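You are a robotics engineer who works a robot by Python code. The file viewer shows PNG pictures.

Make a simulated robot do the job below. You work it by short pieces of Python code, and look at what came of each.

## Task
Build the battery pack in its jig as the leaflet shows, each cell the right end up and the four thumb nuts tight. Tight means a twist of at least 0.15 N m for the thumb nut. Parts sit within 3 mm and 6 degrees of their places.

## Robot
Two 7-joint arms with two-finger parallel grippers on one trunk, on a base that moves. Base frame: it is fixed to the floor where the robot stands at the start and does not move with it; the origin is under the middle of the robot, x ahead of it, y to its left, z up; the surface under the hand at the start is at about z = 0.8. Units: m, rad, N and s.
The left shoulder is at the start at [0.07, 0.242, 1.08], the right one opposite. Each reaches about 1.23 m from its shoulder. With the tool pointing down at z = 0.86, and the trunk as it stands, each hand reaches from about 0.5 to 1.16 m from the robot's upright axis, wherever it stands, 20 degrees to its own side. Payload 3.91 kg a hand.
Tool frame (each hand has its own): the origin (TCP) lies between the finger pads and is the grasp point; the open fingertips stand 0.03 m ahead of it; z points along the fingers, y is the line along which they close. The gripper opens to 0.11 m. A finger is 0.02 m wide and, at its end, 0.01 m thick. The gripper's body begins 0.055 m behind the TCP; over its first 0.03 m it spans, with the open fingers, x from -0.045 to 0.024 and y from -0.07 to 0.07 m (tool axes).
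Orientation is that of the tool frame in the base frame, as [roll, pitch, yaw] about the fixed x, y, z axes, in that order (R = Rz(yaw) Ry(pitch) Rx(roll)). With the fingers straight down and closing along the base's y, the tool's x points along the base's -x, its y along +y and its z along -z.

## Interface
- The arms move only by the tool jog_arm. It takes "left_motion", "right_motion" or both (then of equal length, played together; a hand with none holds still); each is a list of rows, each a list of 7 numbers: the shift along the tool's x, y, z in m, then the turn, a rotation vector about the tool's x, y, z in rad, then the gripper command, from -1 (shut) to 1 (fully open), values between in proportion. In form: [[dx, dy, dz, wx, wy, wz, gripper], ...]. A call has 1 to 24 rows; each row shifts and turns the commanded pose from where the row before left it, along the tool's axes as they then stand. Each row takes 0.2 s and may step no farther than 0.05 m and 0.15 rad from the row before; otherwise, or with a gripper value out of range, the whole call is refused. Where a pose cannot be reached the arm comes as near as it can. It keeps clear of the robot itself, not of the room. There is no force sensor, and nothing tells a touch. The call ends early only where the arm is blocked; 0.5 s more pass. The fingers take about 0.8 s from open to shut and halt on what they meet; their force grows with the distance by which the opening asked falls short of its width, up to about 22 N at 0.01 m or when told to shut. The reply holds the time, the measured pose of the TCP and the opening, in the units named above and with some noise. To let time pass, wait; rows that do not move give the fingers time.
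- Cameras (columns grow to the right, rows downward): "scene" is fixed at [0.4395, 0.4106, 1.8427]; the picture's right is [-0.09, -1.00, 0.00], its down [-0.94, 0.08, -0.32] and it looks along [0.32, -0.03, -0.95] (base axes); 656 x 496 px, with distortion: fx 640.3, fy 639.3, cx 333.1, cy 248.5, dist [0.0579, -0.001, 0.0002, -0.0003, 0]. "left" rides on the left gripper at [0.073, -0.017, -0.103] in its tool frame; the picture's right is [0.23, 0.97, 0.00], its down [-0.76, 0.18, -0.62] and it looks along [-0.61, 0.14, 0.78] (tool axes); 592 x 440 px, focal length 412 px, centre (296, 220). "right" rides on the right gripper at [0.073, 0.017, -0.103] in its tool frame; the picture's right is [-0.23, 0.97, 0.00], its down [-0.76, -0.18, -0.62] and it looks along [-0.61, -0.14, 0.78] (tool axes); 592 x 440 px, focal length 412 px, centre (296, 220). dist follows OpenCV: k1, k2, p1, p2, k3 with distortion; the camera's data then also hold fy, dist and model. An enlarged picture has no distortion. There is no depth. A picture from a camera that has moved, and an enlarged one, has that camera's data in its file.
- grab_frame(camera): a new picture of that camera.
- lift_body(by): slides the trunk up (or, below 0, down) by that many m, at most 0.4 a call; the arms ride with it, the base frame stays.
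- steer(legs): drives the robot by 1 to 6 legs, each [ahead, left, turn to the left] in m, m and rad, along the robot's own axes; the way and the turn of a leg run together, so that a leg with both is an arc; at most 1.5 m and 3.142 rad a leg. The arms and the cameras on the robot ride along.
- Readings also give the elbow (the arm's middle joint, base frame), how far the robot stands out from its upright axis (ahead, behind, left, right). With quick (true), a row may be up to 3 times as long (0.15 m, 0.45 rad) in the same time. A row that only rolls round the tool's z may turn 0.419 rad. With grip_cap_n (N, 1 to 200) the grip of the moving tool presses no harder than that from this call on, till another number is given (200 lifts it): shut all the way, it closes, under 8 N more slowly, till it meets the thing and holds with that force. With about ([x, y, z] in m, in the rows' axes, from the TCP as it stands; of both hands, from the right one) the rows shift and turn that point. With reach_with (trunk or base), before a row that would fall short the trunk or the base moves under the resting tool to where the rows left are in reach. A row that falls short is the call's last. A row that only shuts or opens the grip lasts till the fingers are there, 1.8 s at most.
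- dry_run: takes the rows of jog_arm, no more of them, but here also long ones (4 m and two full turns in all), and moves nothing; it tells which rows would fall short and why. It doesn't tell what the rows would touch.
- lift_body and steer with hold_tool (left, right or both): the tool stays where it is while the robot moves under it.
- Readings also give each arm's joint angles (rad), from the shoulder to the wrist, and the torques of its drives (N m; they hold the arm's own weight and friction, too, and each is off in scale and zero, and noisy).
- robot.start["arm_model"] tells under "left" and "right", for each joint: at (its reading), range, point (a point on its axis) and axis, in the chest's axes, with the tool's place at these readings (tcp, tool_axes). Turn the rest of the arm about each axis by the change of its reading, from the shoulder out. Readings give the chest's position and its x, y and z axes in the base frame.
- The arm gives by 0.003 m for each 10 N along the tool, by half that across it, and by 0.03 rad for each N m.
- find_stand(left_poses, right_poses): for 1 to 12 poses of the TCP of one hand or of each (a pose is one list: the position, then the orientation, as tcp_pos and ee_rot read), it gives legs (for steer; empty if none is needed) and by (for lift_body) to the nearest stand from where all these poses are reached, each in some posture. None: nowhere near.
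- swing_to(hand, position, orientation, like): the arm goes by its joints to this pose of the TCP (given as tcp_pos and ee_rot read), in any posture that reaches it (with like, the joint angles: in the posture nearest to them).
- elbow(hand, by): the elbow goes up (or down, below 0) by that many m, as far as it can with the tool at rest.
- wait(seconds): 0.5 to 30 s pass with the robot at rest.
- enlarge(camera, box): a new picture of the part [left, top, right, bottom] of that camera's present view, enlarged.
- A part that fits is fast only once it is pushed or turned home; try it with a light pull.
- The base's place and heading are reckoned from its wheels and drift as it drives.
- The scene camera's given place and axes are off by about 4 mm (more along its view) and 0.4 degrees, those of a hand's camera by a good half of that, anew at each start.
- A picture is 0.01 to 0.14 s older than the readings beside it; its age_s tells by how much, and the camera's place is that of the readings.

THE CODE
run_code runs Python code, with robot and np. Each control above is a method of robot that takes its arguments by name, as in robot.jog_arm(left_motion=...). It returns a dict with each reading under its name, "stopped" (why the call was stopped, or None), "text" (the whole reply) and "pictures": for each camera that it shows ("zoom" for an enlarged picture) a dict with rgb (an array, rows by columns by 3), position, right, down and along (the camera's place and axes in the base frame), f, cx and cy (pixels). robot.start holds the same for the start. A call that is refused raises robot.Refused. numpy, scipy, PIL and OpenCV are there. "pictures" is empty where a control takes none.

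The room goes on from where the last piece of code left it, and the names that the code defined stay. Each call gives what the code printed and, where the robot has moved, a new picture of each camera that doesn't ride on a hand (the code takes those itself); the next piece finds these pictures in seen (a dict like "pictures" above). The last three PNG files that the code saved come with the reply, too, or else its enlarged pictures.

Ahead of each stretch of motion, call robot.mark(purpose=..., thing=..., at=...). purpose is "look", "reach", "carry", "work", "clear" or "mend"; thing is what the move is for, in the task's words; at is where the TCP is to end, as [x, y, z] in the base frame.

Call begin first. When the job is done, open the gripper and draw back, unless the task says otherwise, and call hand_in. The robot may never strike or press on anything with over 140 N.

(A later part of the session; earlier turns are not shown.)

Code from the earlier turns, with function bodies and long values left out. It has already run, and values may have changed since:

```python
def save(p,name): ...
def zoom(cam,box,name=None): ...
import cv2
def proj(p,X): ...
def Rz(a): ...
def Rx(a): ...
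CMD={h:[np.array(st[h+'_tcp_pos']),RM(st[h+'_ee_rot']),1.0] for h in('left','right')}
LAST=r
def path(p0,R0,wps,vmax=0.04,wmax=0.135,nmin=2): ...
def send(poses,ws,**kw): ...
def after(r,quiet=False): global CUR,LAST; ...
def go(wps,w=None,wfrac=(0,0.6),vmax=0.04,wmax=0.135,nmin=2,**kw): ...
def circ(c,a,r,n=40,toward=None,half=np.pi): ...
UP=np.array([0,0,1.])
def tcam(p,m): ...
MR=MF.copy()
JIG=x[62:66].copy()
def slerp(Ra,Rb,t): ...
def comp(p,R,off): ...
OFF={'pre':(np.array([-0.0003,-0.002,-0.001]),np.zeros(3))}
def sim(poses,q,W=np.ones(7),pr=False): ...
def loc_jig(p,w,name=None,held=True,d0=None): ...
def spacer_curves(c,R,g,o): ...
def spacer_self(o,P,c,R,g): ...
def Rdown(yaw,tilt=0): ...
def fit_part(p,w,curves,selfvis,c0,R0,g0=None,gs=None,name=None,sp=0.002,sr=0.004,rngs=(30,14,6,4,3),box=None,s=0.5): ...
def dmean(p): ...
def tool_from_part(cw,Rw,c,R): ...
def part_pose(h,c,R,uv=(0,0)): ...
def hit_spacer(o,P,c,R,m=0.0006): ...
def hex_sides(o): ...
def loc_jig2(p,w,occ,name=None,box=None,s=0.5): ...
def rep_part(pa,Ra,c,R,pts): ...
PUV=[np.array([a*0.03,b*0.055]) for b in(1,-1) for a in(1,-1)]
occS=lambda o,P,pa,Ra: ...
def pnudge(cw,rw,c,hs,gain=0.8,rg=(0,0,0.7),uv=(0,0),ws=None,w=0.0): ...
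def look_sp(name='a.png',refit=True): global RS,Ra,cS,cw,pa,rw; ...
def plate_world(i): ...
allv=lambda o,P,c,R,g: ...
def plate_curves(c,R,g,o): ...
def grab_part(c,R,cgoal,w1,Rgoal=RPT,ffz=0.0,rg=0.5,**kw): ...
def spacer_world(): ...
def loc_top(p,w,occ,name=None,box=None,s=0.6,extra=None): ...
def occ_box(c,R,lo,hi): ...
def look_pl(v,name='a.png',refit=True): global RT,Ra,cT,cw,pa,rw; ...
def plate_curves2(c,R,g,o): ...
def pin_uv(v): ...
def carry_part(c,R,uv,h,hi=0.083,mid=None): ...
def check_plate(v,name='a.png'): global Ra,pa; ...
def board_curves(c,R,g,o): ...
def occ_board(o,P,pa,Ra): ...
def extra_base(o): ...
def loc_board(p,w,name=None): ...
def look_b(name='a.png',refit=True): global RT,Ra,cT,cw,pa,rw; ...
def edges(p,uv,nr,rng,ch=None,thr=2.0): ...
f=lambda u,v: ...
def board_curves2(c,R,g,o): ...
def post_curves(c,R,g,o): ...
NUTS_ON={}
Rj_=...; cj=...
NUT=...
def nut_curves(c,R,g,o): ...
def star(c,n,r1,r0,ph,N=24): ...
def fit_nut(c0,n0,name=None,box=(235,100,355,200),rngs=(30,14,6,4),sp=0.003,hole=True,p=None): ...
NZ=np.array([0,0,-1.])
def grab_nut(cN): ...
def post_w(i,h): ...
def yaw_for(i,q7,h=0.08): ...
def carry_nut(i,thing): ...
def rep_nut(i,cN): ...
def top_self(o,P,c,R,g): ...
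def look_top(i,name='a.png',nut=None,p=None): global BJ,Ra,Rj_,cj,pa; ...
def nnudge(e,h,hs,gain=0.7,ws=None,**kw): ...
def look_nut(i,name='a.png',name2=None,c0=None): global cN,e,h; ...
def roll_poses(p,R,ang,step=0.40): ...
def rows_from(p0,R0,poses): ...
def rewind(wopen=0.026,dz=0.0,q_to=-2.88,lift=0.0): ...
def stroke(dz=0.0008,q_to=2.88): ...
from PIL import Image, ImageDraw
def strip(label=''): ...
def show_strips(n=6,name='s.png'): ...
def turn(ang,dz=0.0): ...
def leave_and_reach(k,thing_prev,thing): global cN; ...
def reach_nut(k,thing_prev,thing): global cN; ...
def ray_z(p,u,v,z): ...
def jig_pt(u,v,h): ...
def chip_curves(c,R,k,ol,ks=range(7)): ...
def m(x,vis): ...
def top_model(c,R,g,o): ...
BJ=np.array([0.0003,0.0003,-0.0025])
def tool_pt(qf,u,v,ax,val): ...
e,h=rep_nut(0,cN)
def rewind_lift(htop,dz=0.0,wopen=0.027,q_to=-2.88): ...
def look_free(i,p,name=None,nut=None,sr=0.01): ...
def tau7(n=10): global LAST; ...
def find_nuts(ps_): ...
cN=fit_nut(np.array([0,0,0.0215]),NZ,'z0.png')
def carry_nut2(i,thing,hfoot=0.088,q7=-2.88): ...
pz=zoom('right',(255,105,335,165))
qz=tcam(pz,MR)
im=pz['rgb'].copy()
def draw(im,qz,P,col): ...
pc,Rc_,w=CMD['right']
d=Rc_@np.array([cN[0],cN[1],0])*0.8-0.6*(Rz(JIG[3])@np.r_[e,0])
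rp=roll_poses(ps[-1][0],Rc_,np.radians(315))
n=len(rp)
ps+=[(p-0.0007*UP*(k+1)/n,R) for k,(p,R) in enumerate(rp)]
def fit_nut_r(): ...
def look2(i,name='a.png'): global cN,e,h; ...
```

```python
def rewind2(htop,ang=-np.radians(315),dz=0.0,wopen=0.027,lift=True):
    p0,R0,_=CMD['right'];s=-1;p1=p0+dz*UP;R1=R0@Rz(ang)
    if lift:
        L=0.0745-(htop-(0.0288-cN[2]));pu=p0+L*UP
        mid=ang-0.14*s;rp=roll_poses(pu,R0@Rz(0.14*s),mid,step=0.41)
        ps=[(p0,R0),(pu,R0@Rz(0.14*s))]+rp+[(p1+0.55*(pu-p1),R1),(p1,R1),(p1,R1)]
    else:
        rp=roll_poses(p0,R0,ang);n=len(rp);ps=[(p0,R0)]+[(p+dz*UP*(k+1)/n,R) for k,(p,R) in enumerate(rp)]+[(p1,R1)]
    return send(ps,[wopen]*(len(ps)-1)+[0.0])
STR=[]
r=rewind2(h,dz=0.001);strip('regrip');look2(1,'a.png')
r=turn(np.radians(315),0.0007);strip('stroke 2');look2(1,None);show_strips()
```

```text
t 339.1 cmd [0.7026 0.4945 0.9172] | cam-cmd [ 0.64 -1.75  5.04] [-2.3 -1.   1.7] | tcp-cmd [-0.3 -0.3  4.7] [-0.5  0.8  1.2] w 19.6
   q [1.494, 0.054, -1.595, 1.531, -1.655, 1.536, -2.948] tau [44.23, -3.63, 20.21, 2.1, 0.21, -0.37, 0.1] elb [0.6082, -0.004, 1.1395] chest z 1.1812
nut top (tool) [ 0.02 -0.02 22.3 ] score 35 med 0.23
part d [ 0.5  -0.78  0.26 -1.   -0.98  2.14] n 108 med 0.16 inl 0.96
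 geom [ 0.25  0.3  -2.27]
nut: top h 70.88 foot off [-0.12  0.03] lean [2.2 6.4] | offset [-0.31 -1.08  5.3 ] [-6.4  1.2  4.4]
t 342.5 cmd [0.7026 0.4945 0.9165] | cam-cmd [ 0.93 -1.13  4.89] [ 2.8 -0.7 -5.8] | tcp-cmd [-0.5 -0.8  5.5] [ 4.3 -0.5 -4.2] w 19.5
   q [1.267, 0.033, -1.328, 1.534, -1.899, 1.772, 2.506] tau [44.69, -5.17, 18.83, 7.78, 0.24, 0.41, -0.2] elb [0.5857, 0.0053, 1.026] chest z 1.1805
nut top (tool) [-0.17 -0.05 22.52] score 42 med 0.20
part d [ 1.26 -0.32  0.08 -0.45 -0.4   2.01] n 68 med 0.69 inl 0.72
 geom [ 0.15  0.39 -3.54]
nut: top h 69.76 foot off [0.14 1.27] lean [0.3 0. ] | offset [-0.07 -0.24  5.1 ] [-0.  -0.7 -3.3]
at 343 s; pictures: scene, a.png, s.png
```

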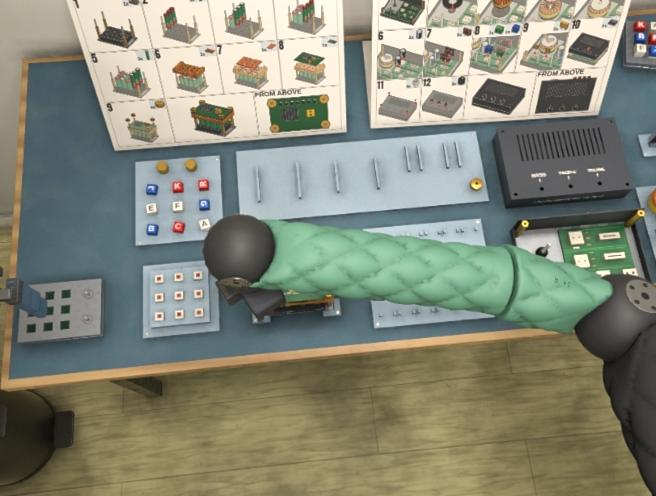

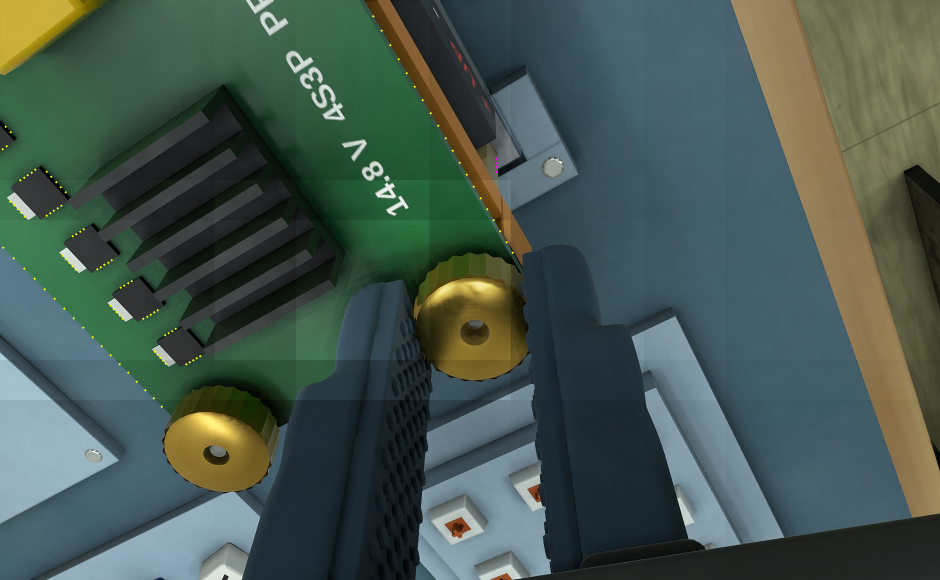

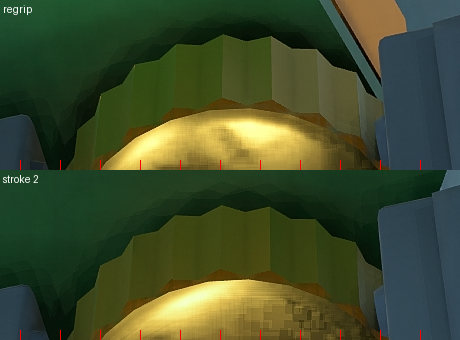

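```python
STR=[]
for k,ht in((3,0.0701),(4,0.0694)):
    r=rewind2(ht,dz=float(np.clip(0.0218-cN[2],-0.001,0.001)));look2(1,None)
    assert 0.019<LAST['right_grip_width']<0.0213 and np.linalg.norm(e)<0.001
    r=turn(np.radians(315),0.0007);strip('stroke %d'%k);cN=fit_nut_r()
look2(1,'a.png');show_strips()
```

```text
t 347.5 cmd [0.7026 0.4945 0.9158] | cam-cmd [ 1.44 -1.96  3.96] [1.8 0.7 0.5] | tcp-cmd [-0.7 -1.1  6.1] [0.1 2.7 1.2] w 19.6
   q [1.501, 0.056, -1.604, 1.531, -1.646, 1.524, -2.948] tau [44.67, -4.4, 16.31, 2.62, 0.48, -0.6, -0.13] elb [0.6067, -0.0051, 1.1446] chest z 1.1805
nut top (tool) [-0.43 -0.02 22.22] score 35 med 0.23
part d [ 0.18 -1.41  1.79 -2.44 -1.6   3.68] n 107 med 0.21 inl 0.99
 geom [ 0.27  0.3  -4.2 ]
nut: top h 70.00 foot off [0.06 0.24] lean [2.7 3.3] | offset [-0.24 -1.4   5.77] [-3.3  1.7  4.7]
t 351.0 cmd [0.7026 0.4945 0.9151] | cam-cmd [-1.03 -1.9   6.34] [-3.8 -5.4 -1.1] | tcp-cmd [-0.2 -0.5  6.2] [-4.9 -6.6 -1.1] w 19.5
   q [1.295, 0.037, -1.363, 1.534, -1.871, 1.747, 2.513] tau [44.84, -7.61, 19.27, 8.27, -0.07, -0.24, 0.13] elb [0.5912, 0.0044, 1.0412] chest z 1.1812
nut top (tool) [-0.26  0.   21.93] score 40 med 0.27
t 355.6 cmd [0.7026 0.4945 0.915 ] | cam-cmd [-0.53 -2.14  6.12] [-0.3 -3.6 -3.9] | tcp-cmd [-1.8 -0.5  6.1] [-0.1 -4.7 -2.8] w 19.6
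   q [1.504, 0.056, -1.6, 1.532, -1.646, 1.529, -2.943] tau [47.03, -2.25, 21.35, 1.4, 0.03, -0.56, -0.14] elb [0.61, -0.0043, 1.1382] chest z 1.1767
nut top (tool) [ 0.15 -0.   22.74] score 37 med 0.23
part d [ 1.25  0.19  0.54 -0.43 -0.91  1.51] n 104 med 0.14 inl 0.98
 geom [ 0.25  0.3  -1.67]
nut: top h 69.54 foot off [-0.12  0.02] lean [0.2 4.1] | offset [-0.32 -1.05  6.66] [-4.1 -0.9 -1.9]
t 359.1 cmd [0.7026 0.4945 0.9143] | cam-cmd [-0.02 -1.57  6.79] [-1.5 -2.9 -6.1] | tcp-cmd [-0.9 -0.8  6. ] [-1.8 -6.1 -5.1] w 19.5
   q [1.276, 0.031, -1.337, 1.534, -1.892, 1.77, 2.512] tau [43.94, -5.88, 19.03, 5.26, 0.01, 0.04, -0.1] elb [0.5888, 0.0057, 1.03] chest z 1.1784
nut top (tool) [ 0.21 -0.01 22.62] score 41 med 0.21
nut top (tool) [ 0.2  -0.01 22.63] score 41 med 0.20
part d [ 0.9   0.02 -0.31 -0.38 -0.04  2.02] n 72 med 0.17 inl 0.96
 geom [ 0.17  0.22 -3.66]
nut: top h 68.90 foot off [-0.13  0.18] lean [-1.6  4. ] | offset [-0.54 -0.86  6.6 ] [-4.  -2.6 -3.6]
at 359 s; pictures: scene, a.png, s.png
```

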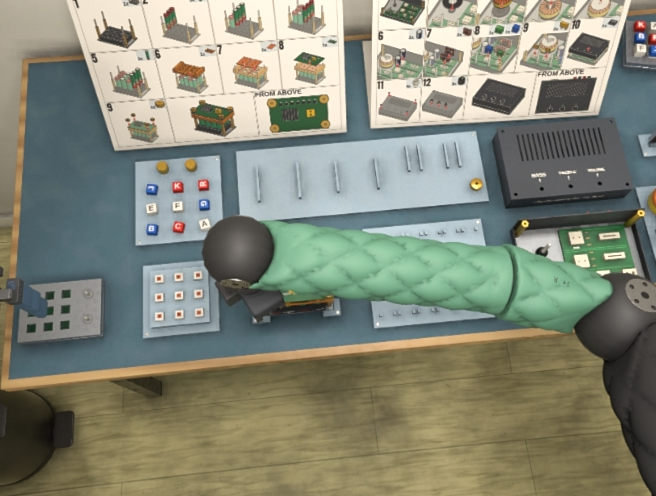

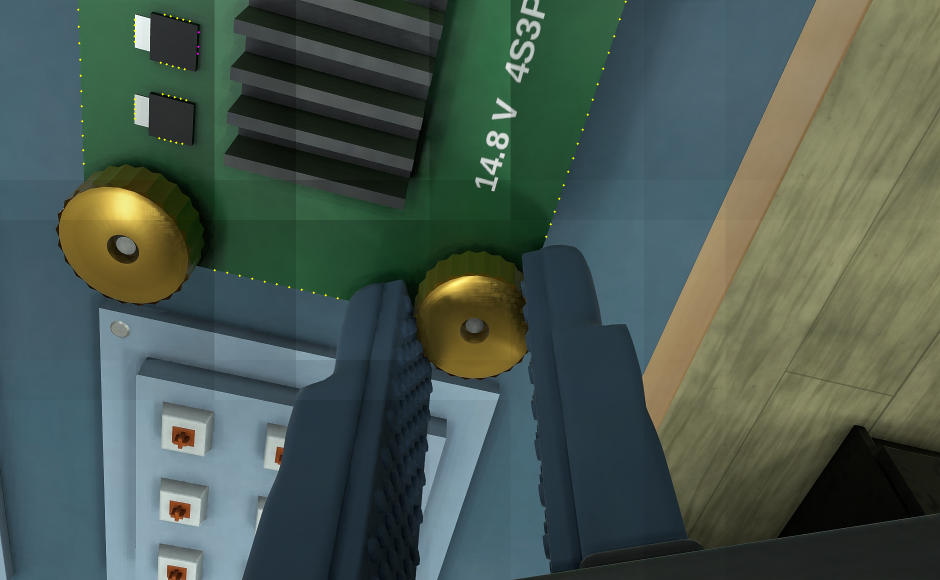

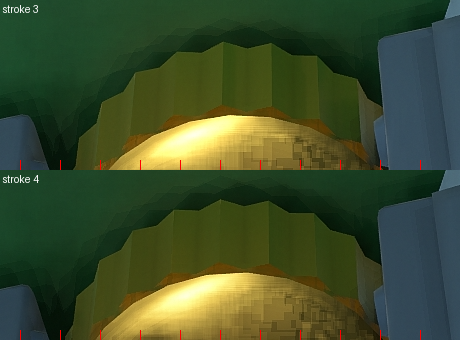

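```python
STR=[]
r=rewind2(0.0688,dz=-0.0012);strip('regrip');look2(1,None)
assert 0.019<LAST['right_grip_width']<0.0213 and np.linalg.norm(e)<0.001
r=turn(np.radians(338),0.0005);strip('stroke 5');look2(1,'a.png');show_strips()
```

```text
t 363.8 cmd [0.7026 0.4945 0.9131] | cam-cmd [-0.09 -1.37  6.23] [-3.   2.  -2.6] | tcp-cmd [-0.3 -1.2  8.1] [-3.7  0.7 -1.8] w 19.5
   q [1.492, 0.054, -1.593, 1.529, -1.655, 1.538, -2.944] tau [46.39, -2.73, 20.45, 2.02, -0.27, -0.4, 0.05] elb [0.6074, -0.0053, 1.1327] chest z 1.1794
nut top (tool) [-0.27  0.01 21.77] score 34 med 0.28
part d [-0.06  0.09  0.87 -0.78 -0.9   1.66] n 103 med 0.14 inl 0.97
 geom [ 0.25  0.3  -1.95]
nut: top h 69.07 foot off [-0.22 -0.12] lean [5.4 6.9] | offset [-0.35 -1.5   7.11] [-6.9  4.3 -0.4]
t 367.6 cmd [0.7026 0.4945 0.9126] | cam-cmd [ 0.35 -1.4   7.  ] [ 1.8 -3.9 -1.3] | tcp-cmd [-0.3 -0.8  7.4] [ 1.3 -4.5 -2.7] w 19.6
   q [1.218, 0.017, -1.269, 1.532, -1.958, 1.826, 2.885] tau [44.36, -10.14, 18.65, 7.28, 0.23, -0.37, 0.03] elb [0.5796, 0.0121, 1.0036] chest z 1.177
nut top (tool) [-0.6  -0.03 22.18] score 34 med 0.20
part d [ 0.14 -0.3   0.03  0.28 -1.53  6.44] n 121 med 0.31 inl 0.91
 geom [ 0.22  0.22 -5.12]
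nut: top h 68.14 foot off [0.09 0.5 ] lean [-1.   2.7] | offset [-0.17 -1.34  7.09] [-2.7 -2.   5.7]
at 368 s; pictures: scene, a.png, s.png
```

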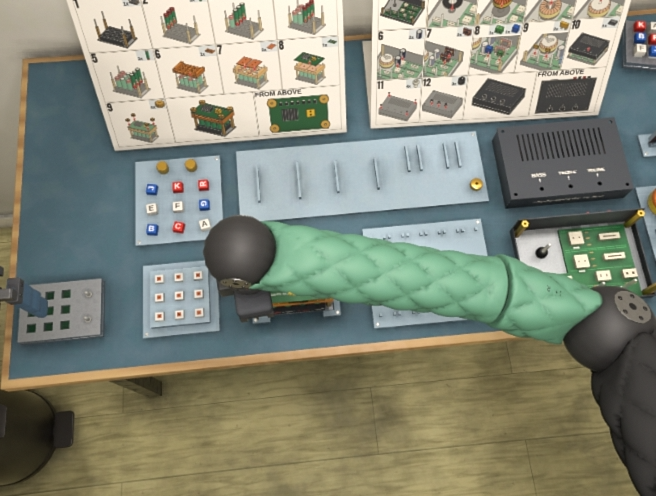

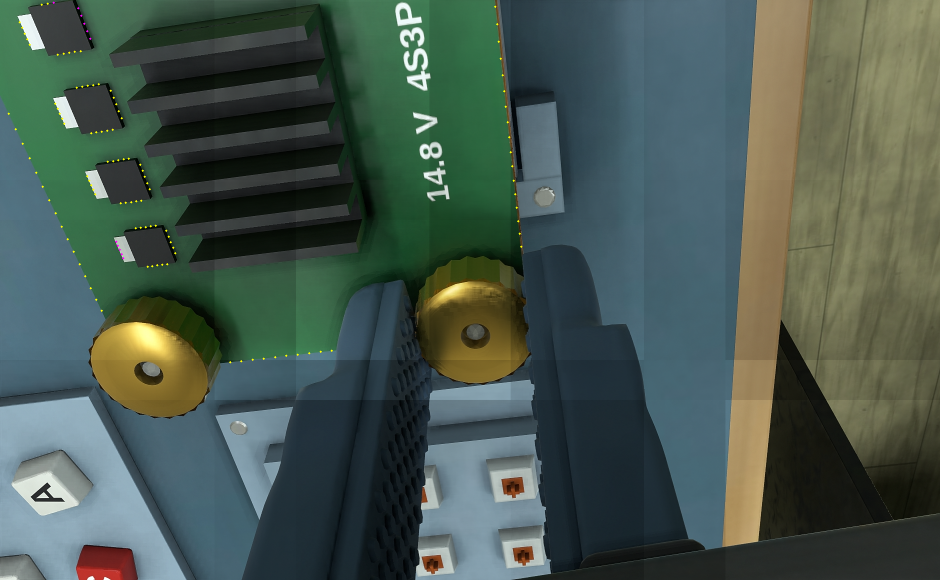

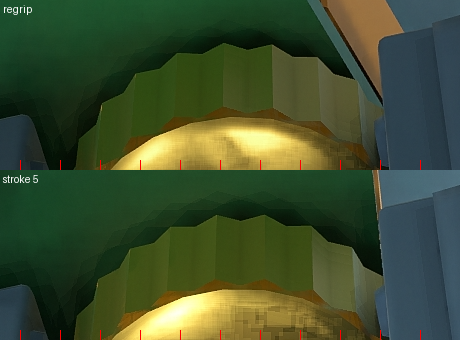

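```python
STR=[]
r=rewind2(0.0683,ang=-np.radians(272),dz=0.0);strip('regrip');cN=fit_nut_r()
assert 0.019<LAST['right_grip_width']<0.0213
r=turn(1.75,0.0001);strip('+1.75');show_strips()
```

```text
t 372.1 cmd [0.7026 0.4945 0.9126] | cam-cmd [ 1.08 -1.31  7.38] [-3.1  0.1 -4.6] | tcp-cmd [-0.4 -0.2  7.6] [-2.8  0.7 -3.8] w 19.5
   q [1.471, 0.054, -1.569, 1.529, -1.677, 1.56, -1.792] tau [45.95, -2.68, 17.75, 1.79, 0.01, 0.27, 0.0] elb [0.606, -0.004, 1.1263] chest z 1.1791
nut top (tool) [-0.11  0.01 22.45] score 39 med 0.25
t 373.5 cmd [0.7026 0.4945 0.9125] | cam-cmd [ 0.18 -2.31  6.98] [-2.7  1.6  2.4] | tcp-cmd [ 1.2 -0.8  7.3] [-2.9  0.7  1. ] w 21.2
   q [1.422, 0.052, -1.506, 1.529, -1.726, 1.618, -0.056] tau [45.33, -5.43, 19.32, 3.05, 0.16, -0.47, 0.01] elb [0.6023, -0.0013, 1.0992] chest z 1.1771
at 374 s; pictures: scene, s.png
```

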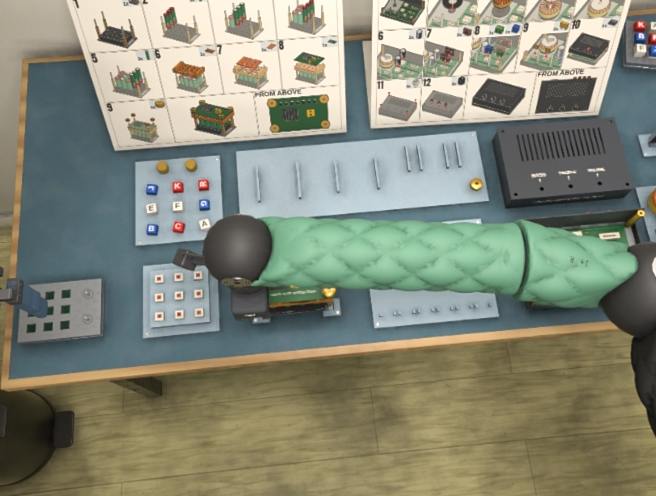

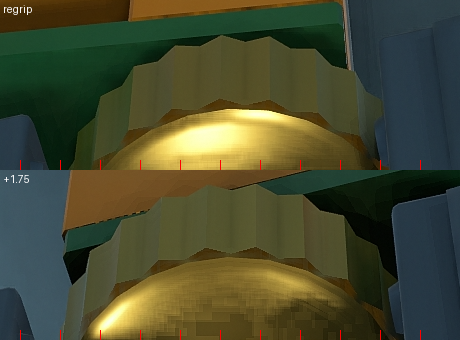

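```python
NUTS_ON[1]=0.0683
ps_=zoom('scene',(380,130,510,230));print(find_nuts(ps_))
OFF['td']=(np.array([0.0005,-0.0010,0.004]),np.array([0.,-0.001,-0.001]))
p0,R0,_=CMD['right']
Rg=Rdown(np.radians(25)); pg=NUT[4]+0.0218*UP; pp,Rp=comp(pg+0.022*UP,Rg,OFF['td'])
p1=p0+0.028*UP
pm=p1+(pp-p1)*0.55;pm[2]=0.94
ps=path(p1,R0,[(pm,slerp(R0,Rp,0.6)),(pp+0.02*UP,Rp),(pp,Rp)],wmax=0.145)
S=sim(ps,LAST['right_joint angles'])
for (p,R),s in zip(ps,S): print(np.round(p,3),np.round(s[0],2))
Image.fromarray(ps_['rgb']).save('s.png')
```

```text
[(array([486.3, 267.8]), np.int32(2246), array([0.8832, 0.1198, 0.817 ]))]
[0.707 0.486 0.94 ] [ 1.45  0.06 -1.48  1.54 -1.69  1.64 -0.12]
[0.716 0.468 0.94 ] [ 1.45  0.1  -1.49  1.55 -1.69  1.64 -0.25]
[0.727 0.445 0.94 ] [ 1.46  0.13 -1.49  1.56 -1.68  1.63 -0.42]
[0.739 0.422 0.94 ] [ 1.46  0.17 -1.49  1.57 -1.68  1.63 -0.59]
[0.751 0.399 0.94 ] [ 1.46  0.21 -1.49  1.58 -1.67  1.62 -0.76]
[0.763 0.374 0.94 ] [ 1.47  0.24 -1.5   1.58 -1.67  1.62 -0.93]
[0.776 0.349 0.94 ] [ 1.47  0.28 -1.5   1.58 -1.67  1.62 -1.1 ]
[0.788 0.323 0.94 ] [ 1.47  0.32 -1.5   1.58 -1.66  1.61 -1.28]
[0.802 0.297 0.94 ] [ 1.48  0.35 -1.5   1.58 -1.66  1.61 -1.46]
[0.815 0.27  0.94 ] [ 1.48  0.39 -1.5   1.57 -1.65  1.6  -1.64]
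[0.829 0.241 0.937] [ 1.48  0.42 -1.51  1.56 -1.65  1.59 -1.83]
[0.844 0.212 0.932] [ 1.48  0.45 -1.51  1.54 -1.65  1.59 -2.02]
[0.859 0.182 0.926] [ 1.48  0.48 -1.52  1.52 -1.65  1.57 -2.21]
[0.874 0.152 0.917] [ 1.47  0.51 -1.52  1.49 -1.66  1.56 -2.4 ]
[0.889 0.122 0.901] [ 1.46  0.54 -1.53  1.46 -1.66  1.54 -2.6 ]
[0.897 0.107 0.875] [ 1.44  0.54 -1.54  1.43 -1.68  1.51 -2.69]
[0.897 0.107 0.859] [ 1.42  0.54 -1.55  1.43 -1.69  1.5  -2.7 ]
at 374 s; pictures: s.png
```

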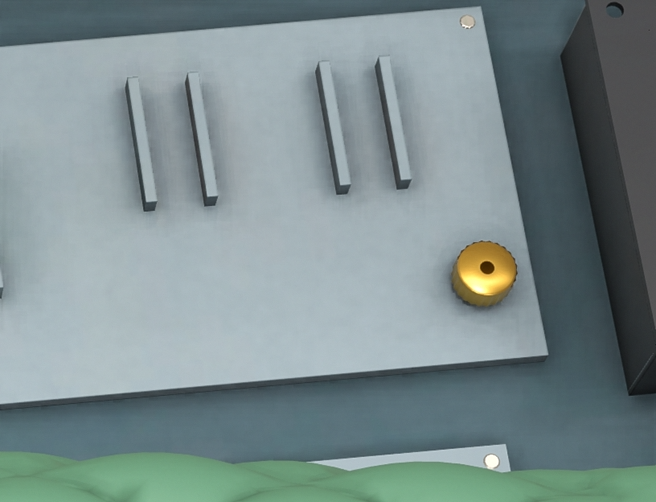

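```python
nn=ray_z(ps_,487,267,0.8195)
b0=ray_z(ps_,629,394,0.802);b1=ray_z(ps_,562,55,0.802);print(b0-nn,b1-nn)
for z in(0.83,0.84,0.85,0.86): print(z,ray_z(ps_,585,2,z)-nn)
gap=min((nn-b0)[1],(nn-b1)[1]);print(gap)
if gap>0.038:
    p1,R0,pp,Rp=leave_and_reach(4,'third thumb nut','fourth thumb nut')
    pp=pp+0.002*UP
    pm=p1+(pp-p1)*0.55;pm[2]=0.94
    go([(pm,slerp(R0,Rp,0.6)),(pp+0.02*UP,Rp),(pp,Rp)],w=0.029,wmax=0.145)
    cN=fit_nut(np.array([0,0,0.044]),NZ,'a.png',box=(235,90,345,172))
    save(CUR,'b.png')
```

```text
[-0.0448 -0.0466 -0.0175] [ 0.0884 -0.0455 -0.0175]
0.83 [ 0.0942 -0.0481  0.0105]
0.84 [ 0.0889 -0.0447  0.0205]
0.85 [ 0.0836 -0.0414  0.0305]
0.86 [ 0.0783 -0.0381  0.0405]
0.045474515542999305
t 374.7 cmd [0.7026 0.4945 0.9405] | cam-cmd [-0.77 -0.51  7.82] [-3.7 -5.1  2. ] | tcp-cmd [-0.8 -0.9  7.8] [-3.2 -5.4  1. ] w 29.0
   q [1.452, 0.052, -1.487, 1.538, -1.707, 1.641, -0.047] tau [43.41, -3.55, 18.57, 2.6, 0.37, -0.51, -0.23] elb [0.6048, -0.0065, 1.1126] chest z 1.1771
t 378.6 cmd [0.8966 0.1072 0.8593] | cam-cmd [-1.56 -3.1   9.73] [ 0.8 -2.7 -2.7] | tcp-cmd [-0.9 -0.3  8.3] [ 0.6  1.5 -2.7] w 29.0
   q [1.426, 0.545, -1.553, 1.435, -1.691, 1.489, -2.686] tau [48.33, -0.04, 18.94, 3.64, 0.47, -0.44, -0.18] elb [0.5447, -0.2612, 1.1082] chest z 1.1752
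nut top (tool) [ 0.62 -0.53 47.7 ] n 82 med 0.16 inl 0.98
at 379 s; pictures: scene, a.png, b.png
```

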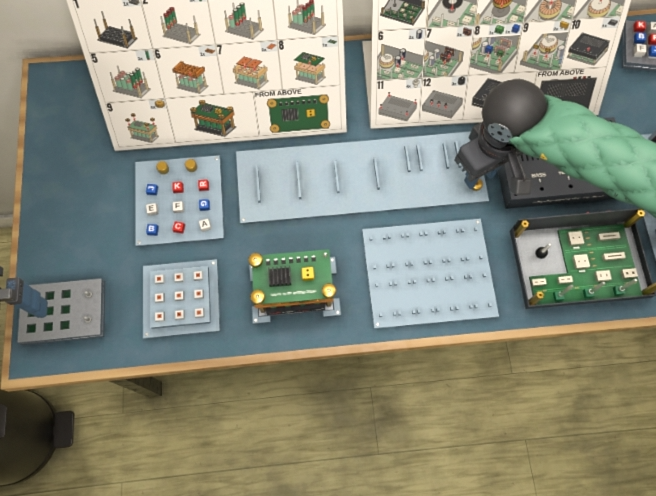

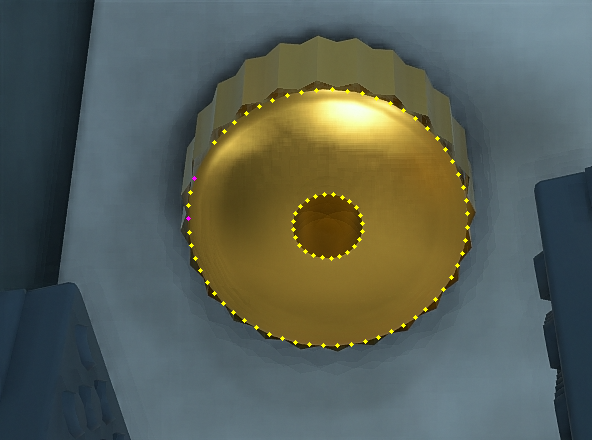

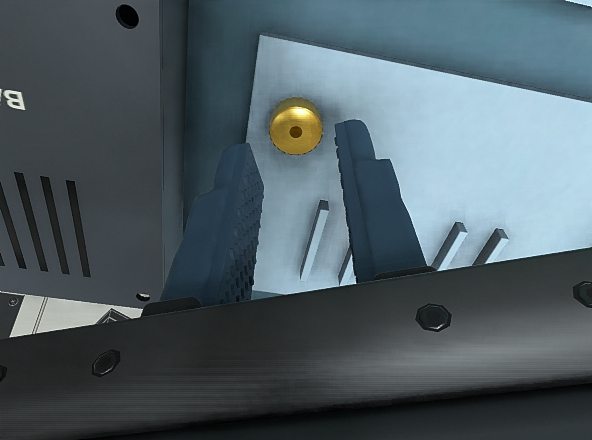

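```python
r=grab_nut(cN)
cN=fit_nut(np.array([0,0,0.0215]),NZ,'z0.png');STR=[];strip('picked')
assert 0.019<LAST['right_grip_width']<0.0215 and abs(cN[0])<0.0012 and fit_nut.inf['inl']>0.75 and 0.0195<cN[2]<0.024
OFF['td']=(np.array([0.0,-0.0015,0.0075]),np.array([0.,-0.001,-0.001]))
r=carry_nut2(2,'fourth thumb nut',hfoot=0.073,q7=-2.90)
look_nut(2,'a.png')
```

```text
t 379.9 cmd [0.8962 0.1065 0.8336] | cam-cmd [-1.25 -2.79  8.54] [ 0.5  1.2 -5.4] | tcp-cmd [-0.8 -2.4  8. ] [-0.2  3.3 -4.7] w 19.9
   q [1.401, 0.541, -1.564, 1.421, -1.707, 1.464, -2.691] tau [49.89, -1.51, 18.15, 4.25, 0.09, -0.34, -0.13] elb [0.5427, -0.2586, 1.0992] chest z 1.1752
nut top (tool) [-0.79 -0.03 22.07] n 72 med 0.14 inl 0.93
yaw 62.59735744013661 [[897, 107, 814], [895, 112, 845], [885, 132, 873], [872, 158, 895], [858, 188, 910], [842, 221, 913], [826, 255, 913], [810, 288, 913], [794, 321, 913], [778, 354, 913], [766, 380, 908], [763, 385, 895]]
t 382.8 cmd [0.7631 0.3846 0.9289] | cam-cmd [ 1.19 -2.34  7.49] [ 2.4 -0.1 -2.3] | tcp-cmd [ 1.1 -1.8  7.6] [ 1.6 -0.  -1.9] w 19.9
   q [1.489, 0.23, -1.543, 1.569, -1.656, 1.573, -2.899] tau [47.35, -3.5, 19.53, 3.38, 0.14, -0.71, -0.17] elb [0.5987, -0.1, 1.1351] chest z 1.1759
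nut top (tool) [-0.86 -0.03 22.18] n 64 med 0.14 inl 0.94
part d [ 0.2   0.59  0.25 -4.94 -0.08  6.11] n 123 med 0.14 inl 0.90
 geom [ 0.27  0.17 -3.09]
nut: top h 85.11 foot off [ 1.26 -0.9 ] lean [-0.1  2.6] | offset [ 1.24 -2.36  7.72] [-2.6 -1.1  4.3]
at 383 s; pictures: scene, z0.png, a.png
```

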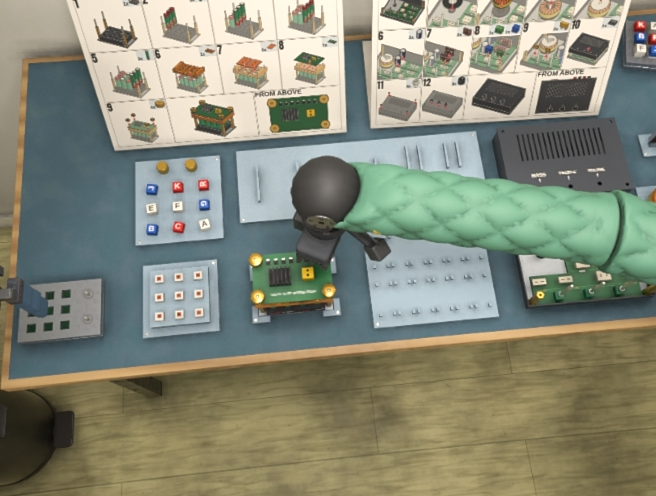

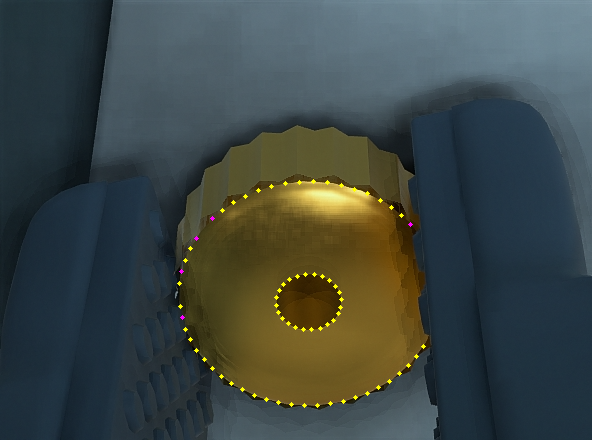

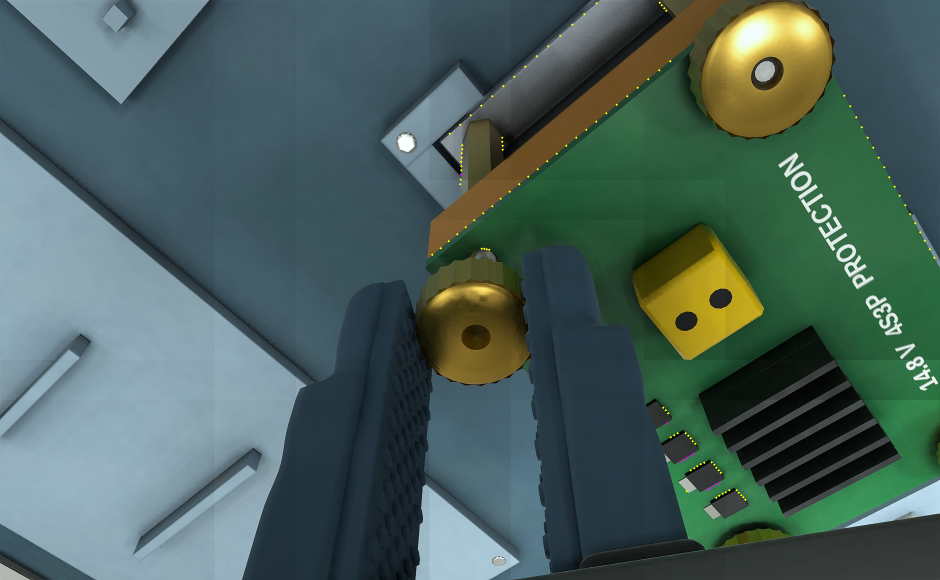

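```python
r=nnudge(np.array([0.00085,-0.0001]),h,[0.0825,0.0803],gain=1.0)
look_nut(2,'a.png')
```

```text
t 383.4 cmd [0.7622 0.3847 0.9241] | cam-cmd [ 1.71 -3.13  7.19] [ 3.3 -0.9 -2.1] | tcp-cmd [ 1.1 -1.5  7.3] [ 1.6 -0.  -1.9] w 19.9
   q [1.485, 0.229, -1.548, 1.569, -1.662, 1.567, -2.897] tau [47.75, -4.94, 18.41, 3.99, 0.28, -0.25, -0.08] elb [0.5998, -0.0968, 1.1342] chest z 1.1759
nut top (tool) [-0.85 -0.03 22.17] n 64 med 0.14 inl 0.94
part d [ 0.78 -0.97  0.65 -4.9  -0.27  5.2 ] n 104 med 0.15 inl 0.91
 geom [ 0.26  0.1  -3.14]
nut: top h 80.40 foot off [-0.15 -0.35] lean [-0.7  1.9] | offset [ 0.66 -1.94  7.82] [-1.9 -1.7  3.6]
at 383 s; pictures: scene, a.png
```

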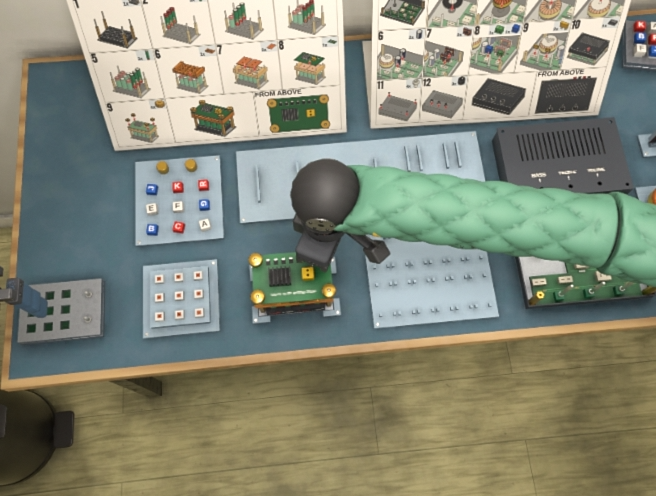

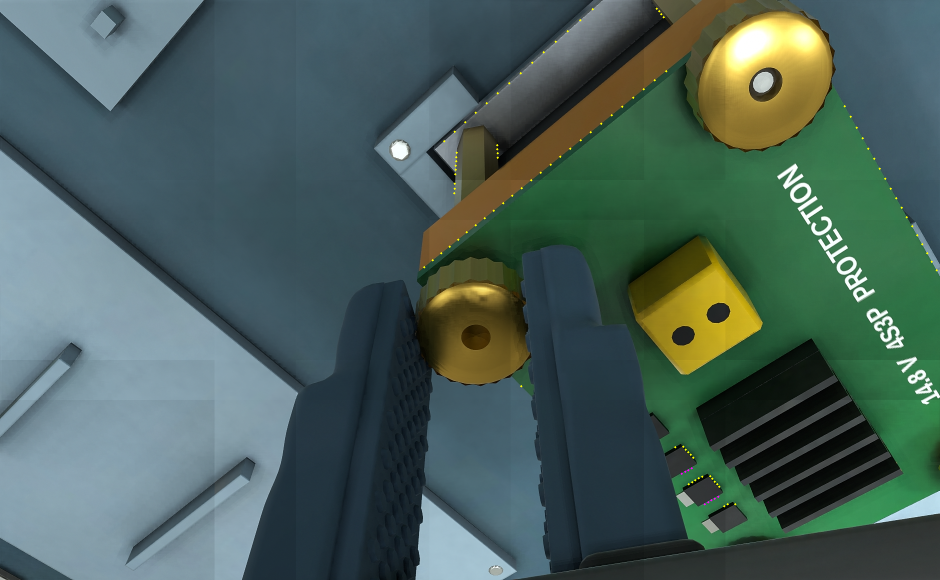

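```python
r=nnudge(e,h,[0.0785,0.076,0.0725,0.0708],gain=0.5)
look2(2,'a.png')
```

```text
t 384.4 cmd [0.7623 0.3849 0.9145] | cam-cmd [ 0.77 -1.69  9.16] [ 2.7  1.1 -2.7] | tcp-cmd [ 1.  -0.3  8.9] [ 1.6 -0.  -1.9] w 19.9
   q [1.477, 0.229, -1.553, 1.567, -1.669, 1.56, -2.897] tau [45.65, -4.52, 17.37, 2.56, 0.11, -0.47, -0.18] elb [0.5999, -0.0997, 1.1253] chest z 1.1759
nut top (tool) [-0.74 -0.02 22.01] score 35 med 0.28
part d [ 0.33  0.65 -0.78 -3.49 -0.33  4.94] n 82 med 0.22 inl 0.94
 geom [ 0.57  0.12 -4.88]
nut: top h 71.50 foot off [ 0.12 -0.01] lean [2.5 1.8] | offset [ 1.02 -1.69  8.35] [-1.8  1.5  2.7]
at 384 s; pictures: scene, a.png
```

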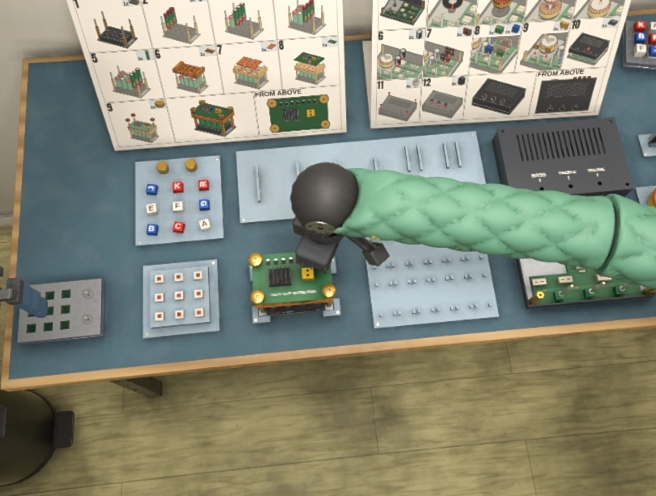

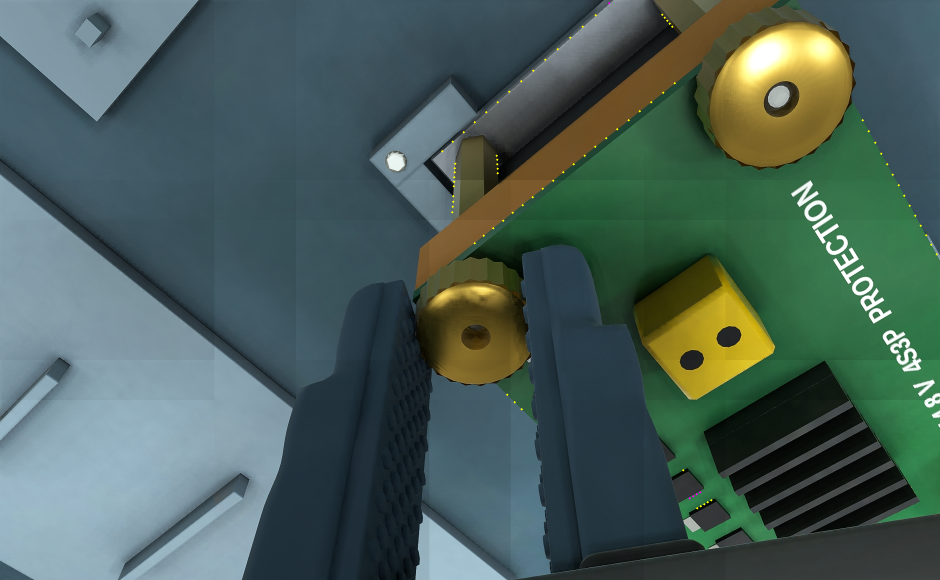

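```python
pc,Rc_,w=CMD['right'];d=Rc_@np.array([cN[0],cN[1],0])*0.7
robot.mark(purpose='work',thing='fourth thumb nut',at=[float(v) for v in post_w(2,0.068+0.022)])
p1=pc+d-0.0003*UP
rp=roll_poses(p1,Rc_@Rz(0.12),np.radians(328)-0.12);n=len(rp)
ps=[(p1,Rc_@Rz(0.12))]+[(p-0.0007*UP*(k+1)/n,R) for k,(p,R) in enumerate(rp)]
STR=[]
r=send(ps,[0.0]*len(ps));strip('stroke 1');look2(2,None)
assert h<0.0714 and LAST['right_grip_width']<0.0213
r=rewind2(h,dz=0.0005,wopen=0.026,lift=False);strip('regrip');look2(2,None)
assert 0.019<LAST['right_grip_width']<0.0213 and np.linalg.norm(e)<0.001
r=turn(np.radians(315),0.0007);strip('stroke 2');look2(2,'a.png');show_strips()
```

```text
t 388.1 cmd [0.7626 0.3853 0.9135] | cam-cmd [ 0.19 -2.76  9.31] [-2.9 -2.8 -5.9] | tcp-cmd [ 0.7 -2.3  8.7] [-4.9 -3.  -5.4] w 19.8
   q [1.232, 0.187, -1.246, 1.566, -1.929, 1.812, 2.773] tau [46.05, -7.19, 17.27, 7.96, 0.39, -1.01, -0.06] elb [0.5793, -0.0797, 1.0122] chest z 1.1795
nut top (tool) [-0.5   0.02 21.71] score 35 med 0.19
part d [ 0.66  0.54 -0.46 -4.83 -1.45  5.57] n 130 med 1.04 inl 0.55
 geom [ 0.44  0.48 -3.99]
nut: top h 71.35 foot off [-0.5  -0.32] lean [-4.9  7. ] | offset [ 0.3  -2.13  8.9 ] [-7.  -6.   0.1]
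t 392.6 cmd [0.7626 0.3853 0.914 ] | cam-cmd [ 1.23 -1.34  6.95] [-2.4 -3.5 -4.9] | tcp-cmd [ 0.5 -1.1  6.5] [-3.2 -1.7 -6. ] w 19.9
   q [1.48, 0.227, -1.564, 1.566, -1.669, 1.552, -2.665] tau [45.01, -3.5, 19.33, 4.63, 0.31, -0.43, -0.17] elb [0.601, -0.0967, 1.1287] chest z 1.1791
nut top (tool) [ 0.11 -0.03 21.06] score 39 med 0.21
part d [ 0.07 -0.19  0.2  -2.2  -1.25  9.05] n 129 med 0.42 inl 0.77
 geom [ 0.2   0.36 -7.29]
nut: top h 70.70 foot off [-0.31  0.12] lean [0.7 7. ] | offset [ 0.67 -1.09  7.11] [-7.  -0.4  4.6]
t 396.7 cmd [0.7626 0.3853 0.9133] | cam-cmd [ 0.49 -2.58  7.07] [-2.7 -6.2 -1.2] | tcp-cmd [ 0.3 -1.2  7. ] [-5.7 -5.1 -0.4] w 19.8
   q [1.237, 0.19, -1.258, 1.569, -1.92, 1.799, 2.772] tau [49.09, -7.21, 21.48, 9.41, 0.73, -0.22, -0.14] elb [0.5799, -0.0814, 1.0141] chest z 1.1801
nut top (tool) [ 0.22 -0.01 20.99] score 40 med 0.18
part d [ 1.45  0.37  0.4  -0.97 -1.13  8.01] n 157 med 0.32 inl 0.89
 geom [ 0.39  0.2  -5.73]
nut: top h 70.48 foot off [-0.26 -0.07] lean [-4.4  6.8] | offset [ 0.49 -1.18  7.52] [-6.7 -5.5  7.3]
at 397 s; pictures: scene, a.png, s.png
```

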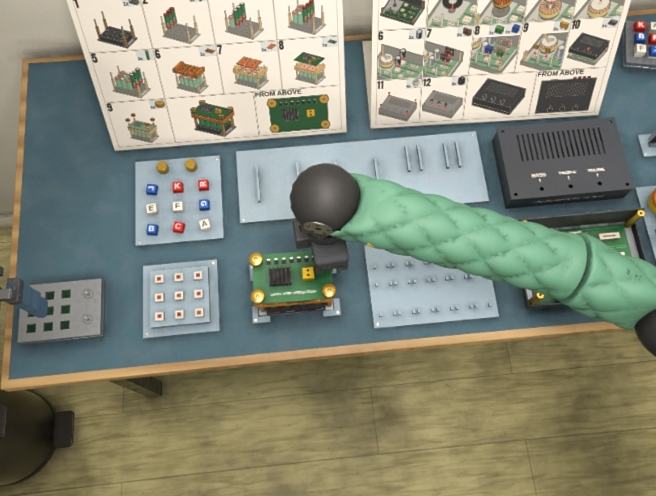

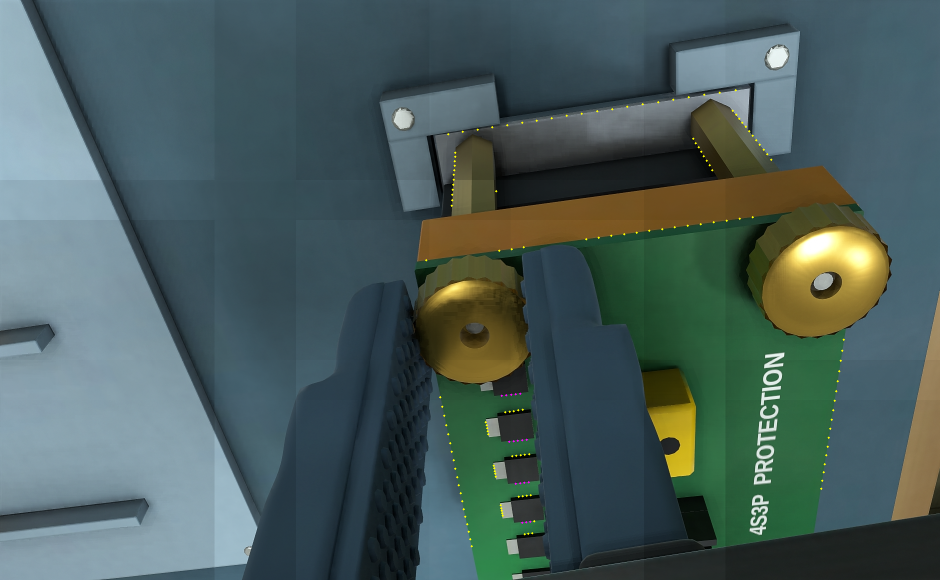

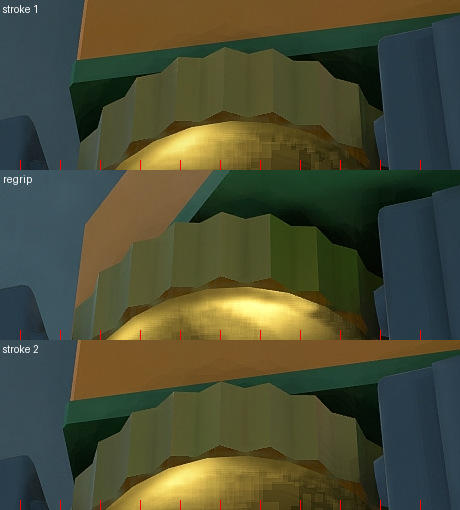

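```python
STR=[]
for k in(3,4):
    r=rewind2(h,dz=float(np.clip(0.0218-cN[2],-0.001,0.0007)),wopen=0.026,lift=False);look2(2,None)
    assert 0.019<LAST['right_grip_width']<0.0213 and np.linalg.norm(e)<0.0012 and 0.0195<cN[2]<0.0245
    r=turn(np.radians(315),0.0007);strip('stroke %d'%k);look2(2,'a.png')
show_strips()
```

```text
t 401.5 cmd [0.7626 0.3853 0.914 ] | cam-cmd [ 0.99 -2.7   8.92] [-4.8 -1.4 -6.6] | tcp-cmd [ 0.2 -1.2 10. ] [-3.4  1.1 -5. ] w 19.8
   q [1.484, 0.225, -1.566, 1.566, -1.663, 1.553, -2.667] tau [46.68, -5.65, 18.97, 5.75, 0.79, -0.73, 0.17] elb [0.5995, -0.0995, 1.1331] chest z 1.1791
nut top (tool) [-0.11 -0.01 23.46] score 35 med 0.20
part d [ 1.11 -0.89  0.14 -2.09 -0.83  9.03] n 136 med 0.36 inl 0.80
 geom [ 0.23  0.38 -6.79]
nut: top h 70.20 foot off [-0.35  0.08] lean [2.6 9.1] | offset [ 0.58 -1.22  9.  ] [-9.1  1.5  2.9]
t 404.9 cmd [0.7626 0.3853 0.9133] | cam-cmd [ 0.32 -2.68  9.81] [-4.7 -5.8 -9. ] | tcp-cmd [ 0.4 -1.1 10.2] [-6.6 -6.1 -7.4] w 19.8
   q [1.244, 0.188, -1.262, 1.566, -1.915, 1.799, 2.78] tau [45.28, -8.49, 18.38, 9.86, 1.12, -0.53, 0.16] elb [0.5787, -0.0781, 1.0202] chest z 1.1805
nut top (tool) [-0.07  0.   23.6 ] score 34 med 0.12
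part d [ 1.16  0.19 -0.28 -3.18 -1.03  4.1 ] n 123 med 1.11 inl 0.52
 geom [ 0.45  0.45 -3.49]
nut: top h 69.93 foot off [-0.6  -0.27] lean [-6.1  8.5] | offset [ 0.1  -1.58  9.58] [-8.5 -7.2 -4.4]
t 409.7 cmd [0.7626 0.3853 0.9123] | cam-cmd [ 0.68 -1.57  8.66] [-2.2 -3.6 -5.7] | tcp-cmd [-0.9 -1.1 10.5] [-1.  -2.2 -8. ] w 19.8
   q [1.482, 0.227, -1.569, 1.566, -1.667, 1.548, -2.665] tau [46.63, -4.69, 19.82, 5.47, 0.93, -0.54, -0.02] elb [0.5993, -0.0973, 1.1297] chest z 1.1785
nut top (tool) [-0.08 -0.03 22.91] score 38 med 0.24
part d [ 0.53  0.13  0.63 -1.9  -0.86  8.14] n 131 med 0.36 inl 0.81
 geom [ 0.22  0.34 -5.88]
nut: top h 69.30 foot off [-0.18  0.16] lean [0.5 6.4] | offset [ 0.67 -1.2   9.25] [-6.4 -0.5  2.9]
t 413.1 cmd [0.7626 0.3853 0.9116] | cam-cmd [-0.93 -3.04  8.62] [-1.4 -2.9 -0.1] | tcp-cmd [-1.  -1.  10.4] [-3.5 -6.9  1.6] w 19.8
   q [1.26, 0.194, -1.279, 1.567, -1.895, 1.784, 2.779] tau [45.12, -7.25, 18.64, 8.24, 0.82, -0.22, -0.05] elb [0.584, -0.0844, 1.0229] chest z 1.1755
nut top (tool) [-0.02 -0.02 22.94] score 38 med 0.19
part d [ 1.53  1.7   0.96 -3.63 -1.33  5.83] n 134 med 1.00 inl 0.54
 geom [ 0.46  0.49 -4.51]
nut: top h 68.95 foot off [-0.47 -0.07] lean [-3.8  5.4] | offset [ 0.3  -1.44  9.64] [-5.4 -4.8  6.2]
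at 413 s; pictures: scene, a.png, s.png
```

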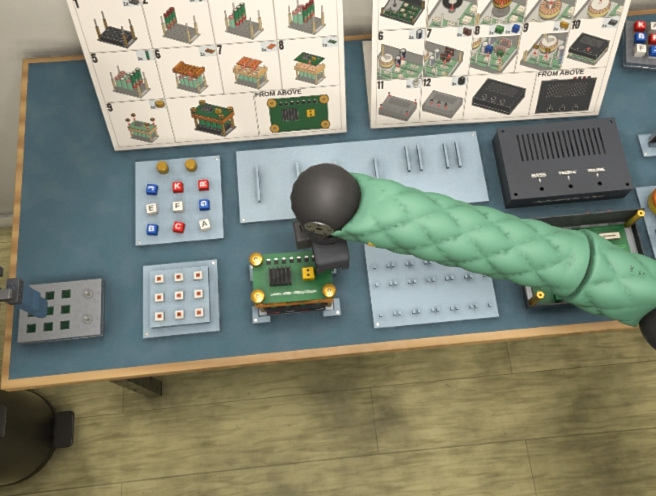

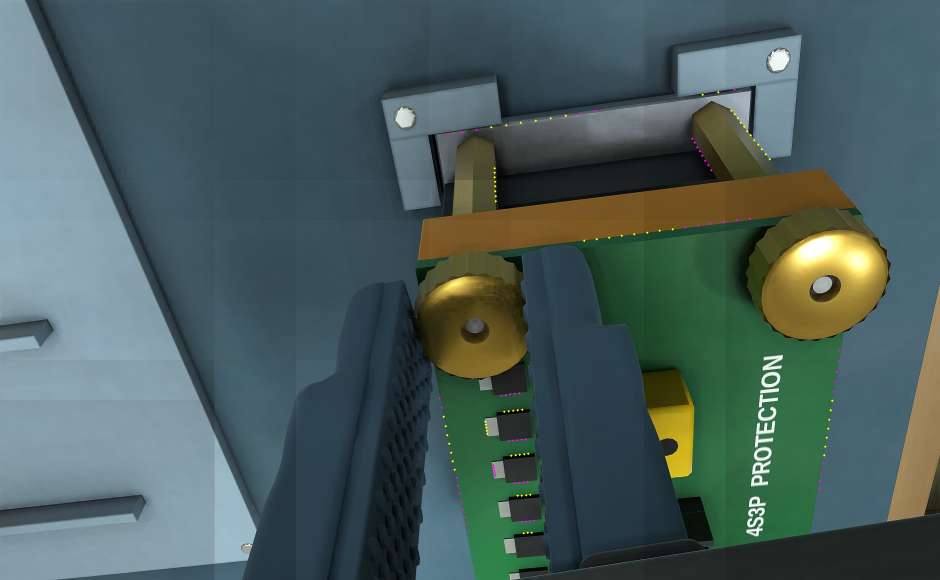

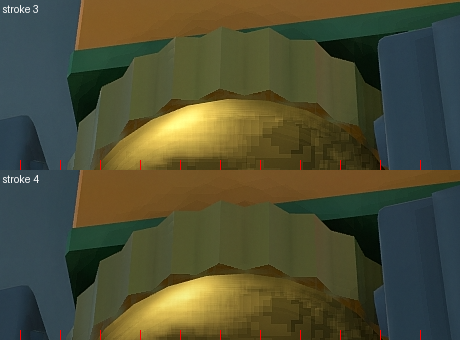

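```python
STR=[]
r=rewind2(h,dz=-0.001,wopen=0.026,lift=False);strip('regrip');look2(2,None)
assert 0.019<LAST['right_grip_width']<0.0213 and np.linalg.norm(e)<0.0012 and 0.0195<cN[2]<0.0245
r=turn(np.radians(322),0.0005);strip('stroke 5');look2(2,'a.png');show_strips()
```

```text
t 417.9 cmd [0.7626 0.3853 0.9106] | cam-cmd [ 0.12 -1.71  9.39] [-0.8 -3.   1.1] | tcp-cmd [-0.7 -1.5 10.1] [-1.7 -3.   3. ] w 19.8
   q [1.491, 0.227, -1.574, 1.567, -1.66, 1.543, -2.672] tau [46.04, -4.48, 19.01, 5.78, 1.16, -0.75, -0.02] elb [0.6008, -0.0967, 1.1333] chest z 1.1755
nut top (tool) [-0.1  -0.03 22.37] score 36 med 0.17
part d [ 0.9   0.51  0.36 -2.42 -1.5   8.33] n 125 med 0.35 inl 0.78
 geom [ 0.22  0.33 -6.4 ]
nut: top h 68.60 foot off [-0.23  0.13] lean [1.1 5.8] | offset [ 0.64 -1.27  9.71] [-5.8  0.1  9.9]
t 421.9 cmd [0.7626 0.3853 0.9101] | cam-cmd [ 0.82 -2.64 10.47] [-1.6 -0.  -4.2] | tcp-cmd [-0.5 -1.5 10.2] [-5.  -0.2 -1.3] w 19.9
   q [1.248, 0.19, -1.265, 1.564, -1.906, 1.794, 2.897] tau [44.06, -7.96, 17.45, 8.54, 0.42, -1.44, 0.0] elb [0.5822, -0.0818, 1.018] chest z 1.1781
nut top (tool) [ 0.08 -0.01 22.36] score 34 med 0.22
part d [ 1.47  0.25 -0.51 -5.26 -1.17  9.89] n 134 med 0.19 inl 0.96
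 geom [ 0.44  0.19 -5.63]
nut: top h 68.39 foot off [-0.12  0.02] lean [-2.1  6. ] | offset [ 0.72 -1.24  9.99] [-6.  -3.1  6.2]
at 422 s; pictures: scene, a.png, s.png
```

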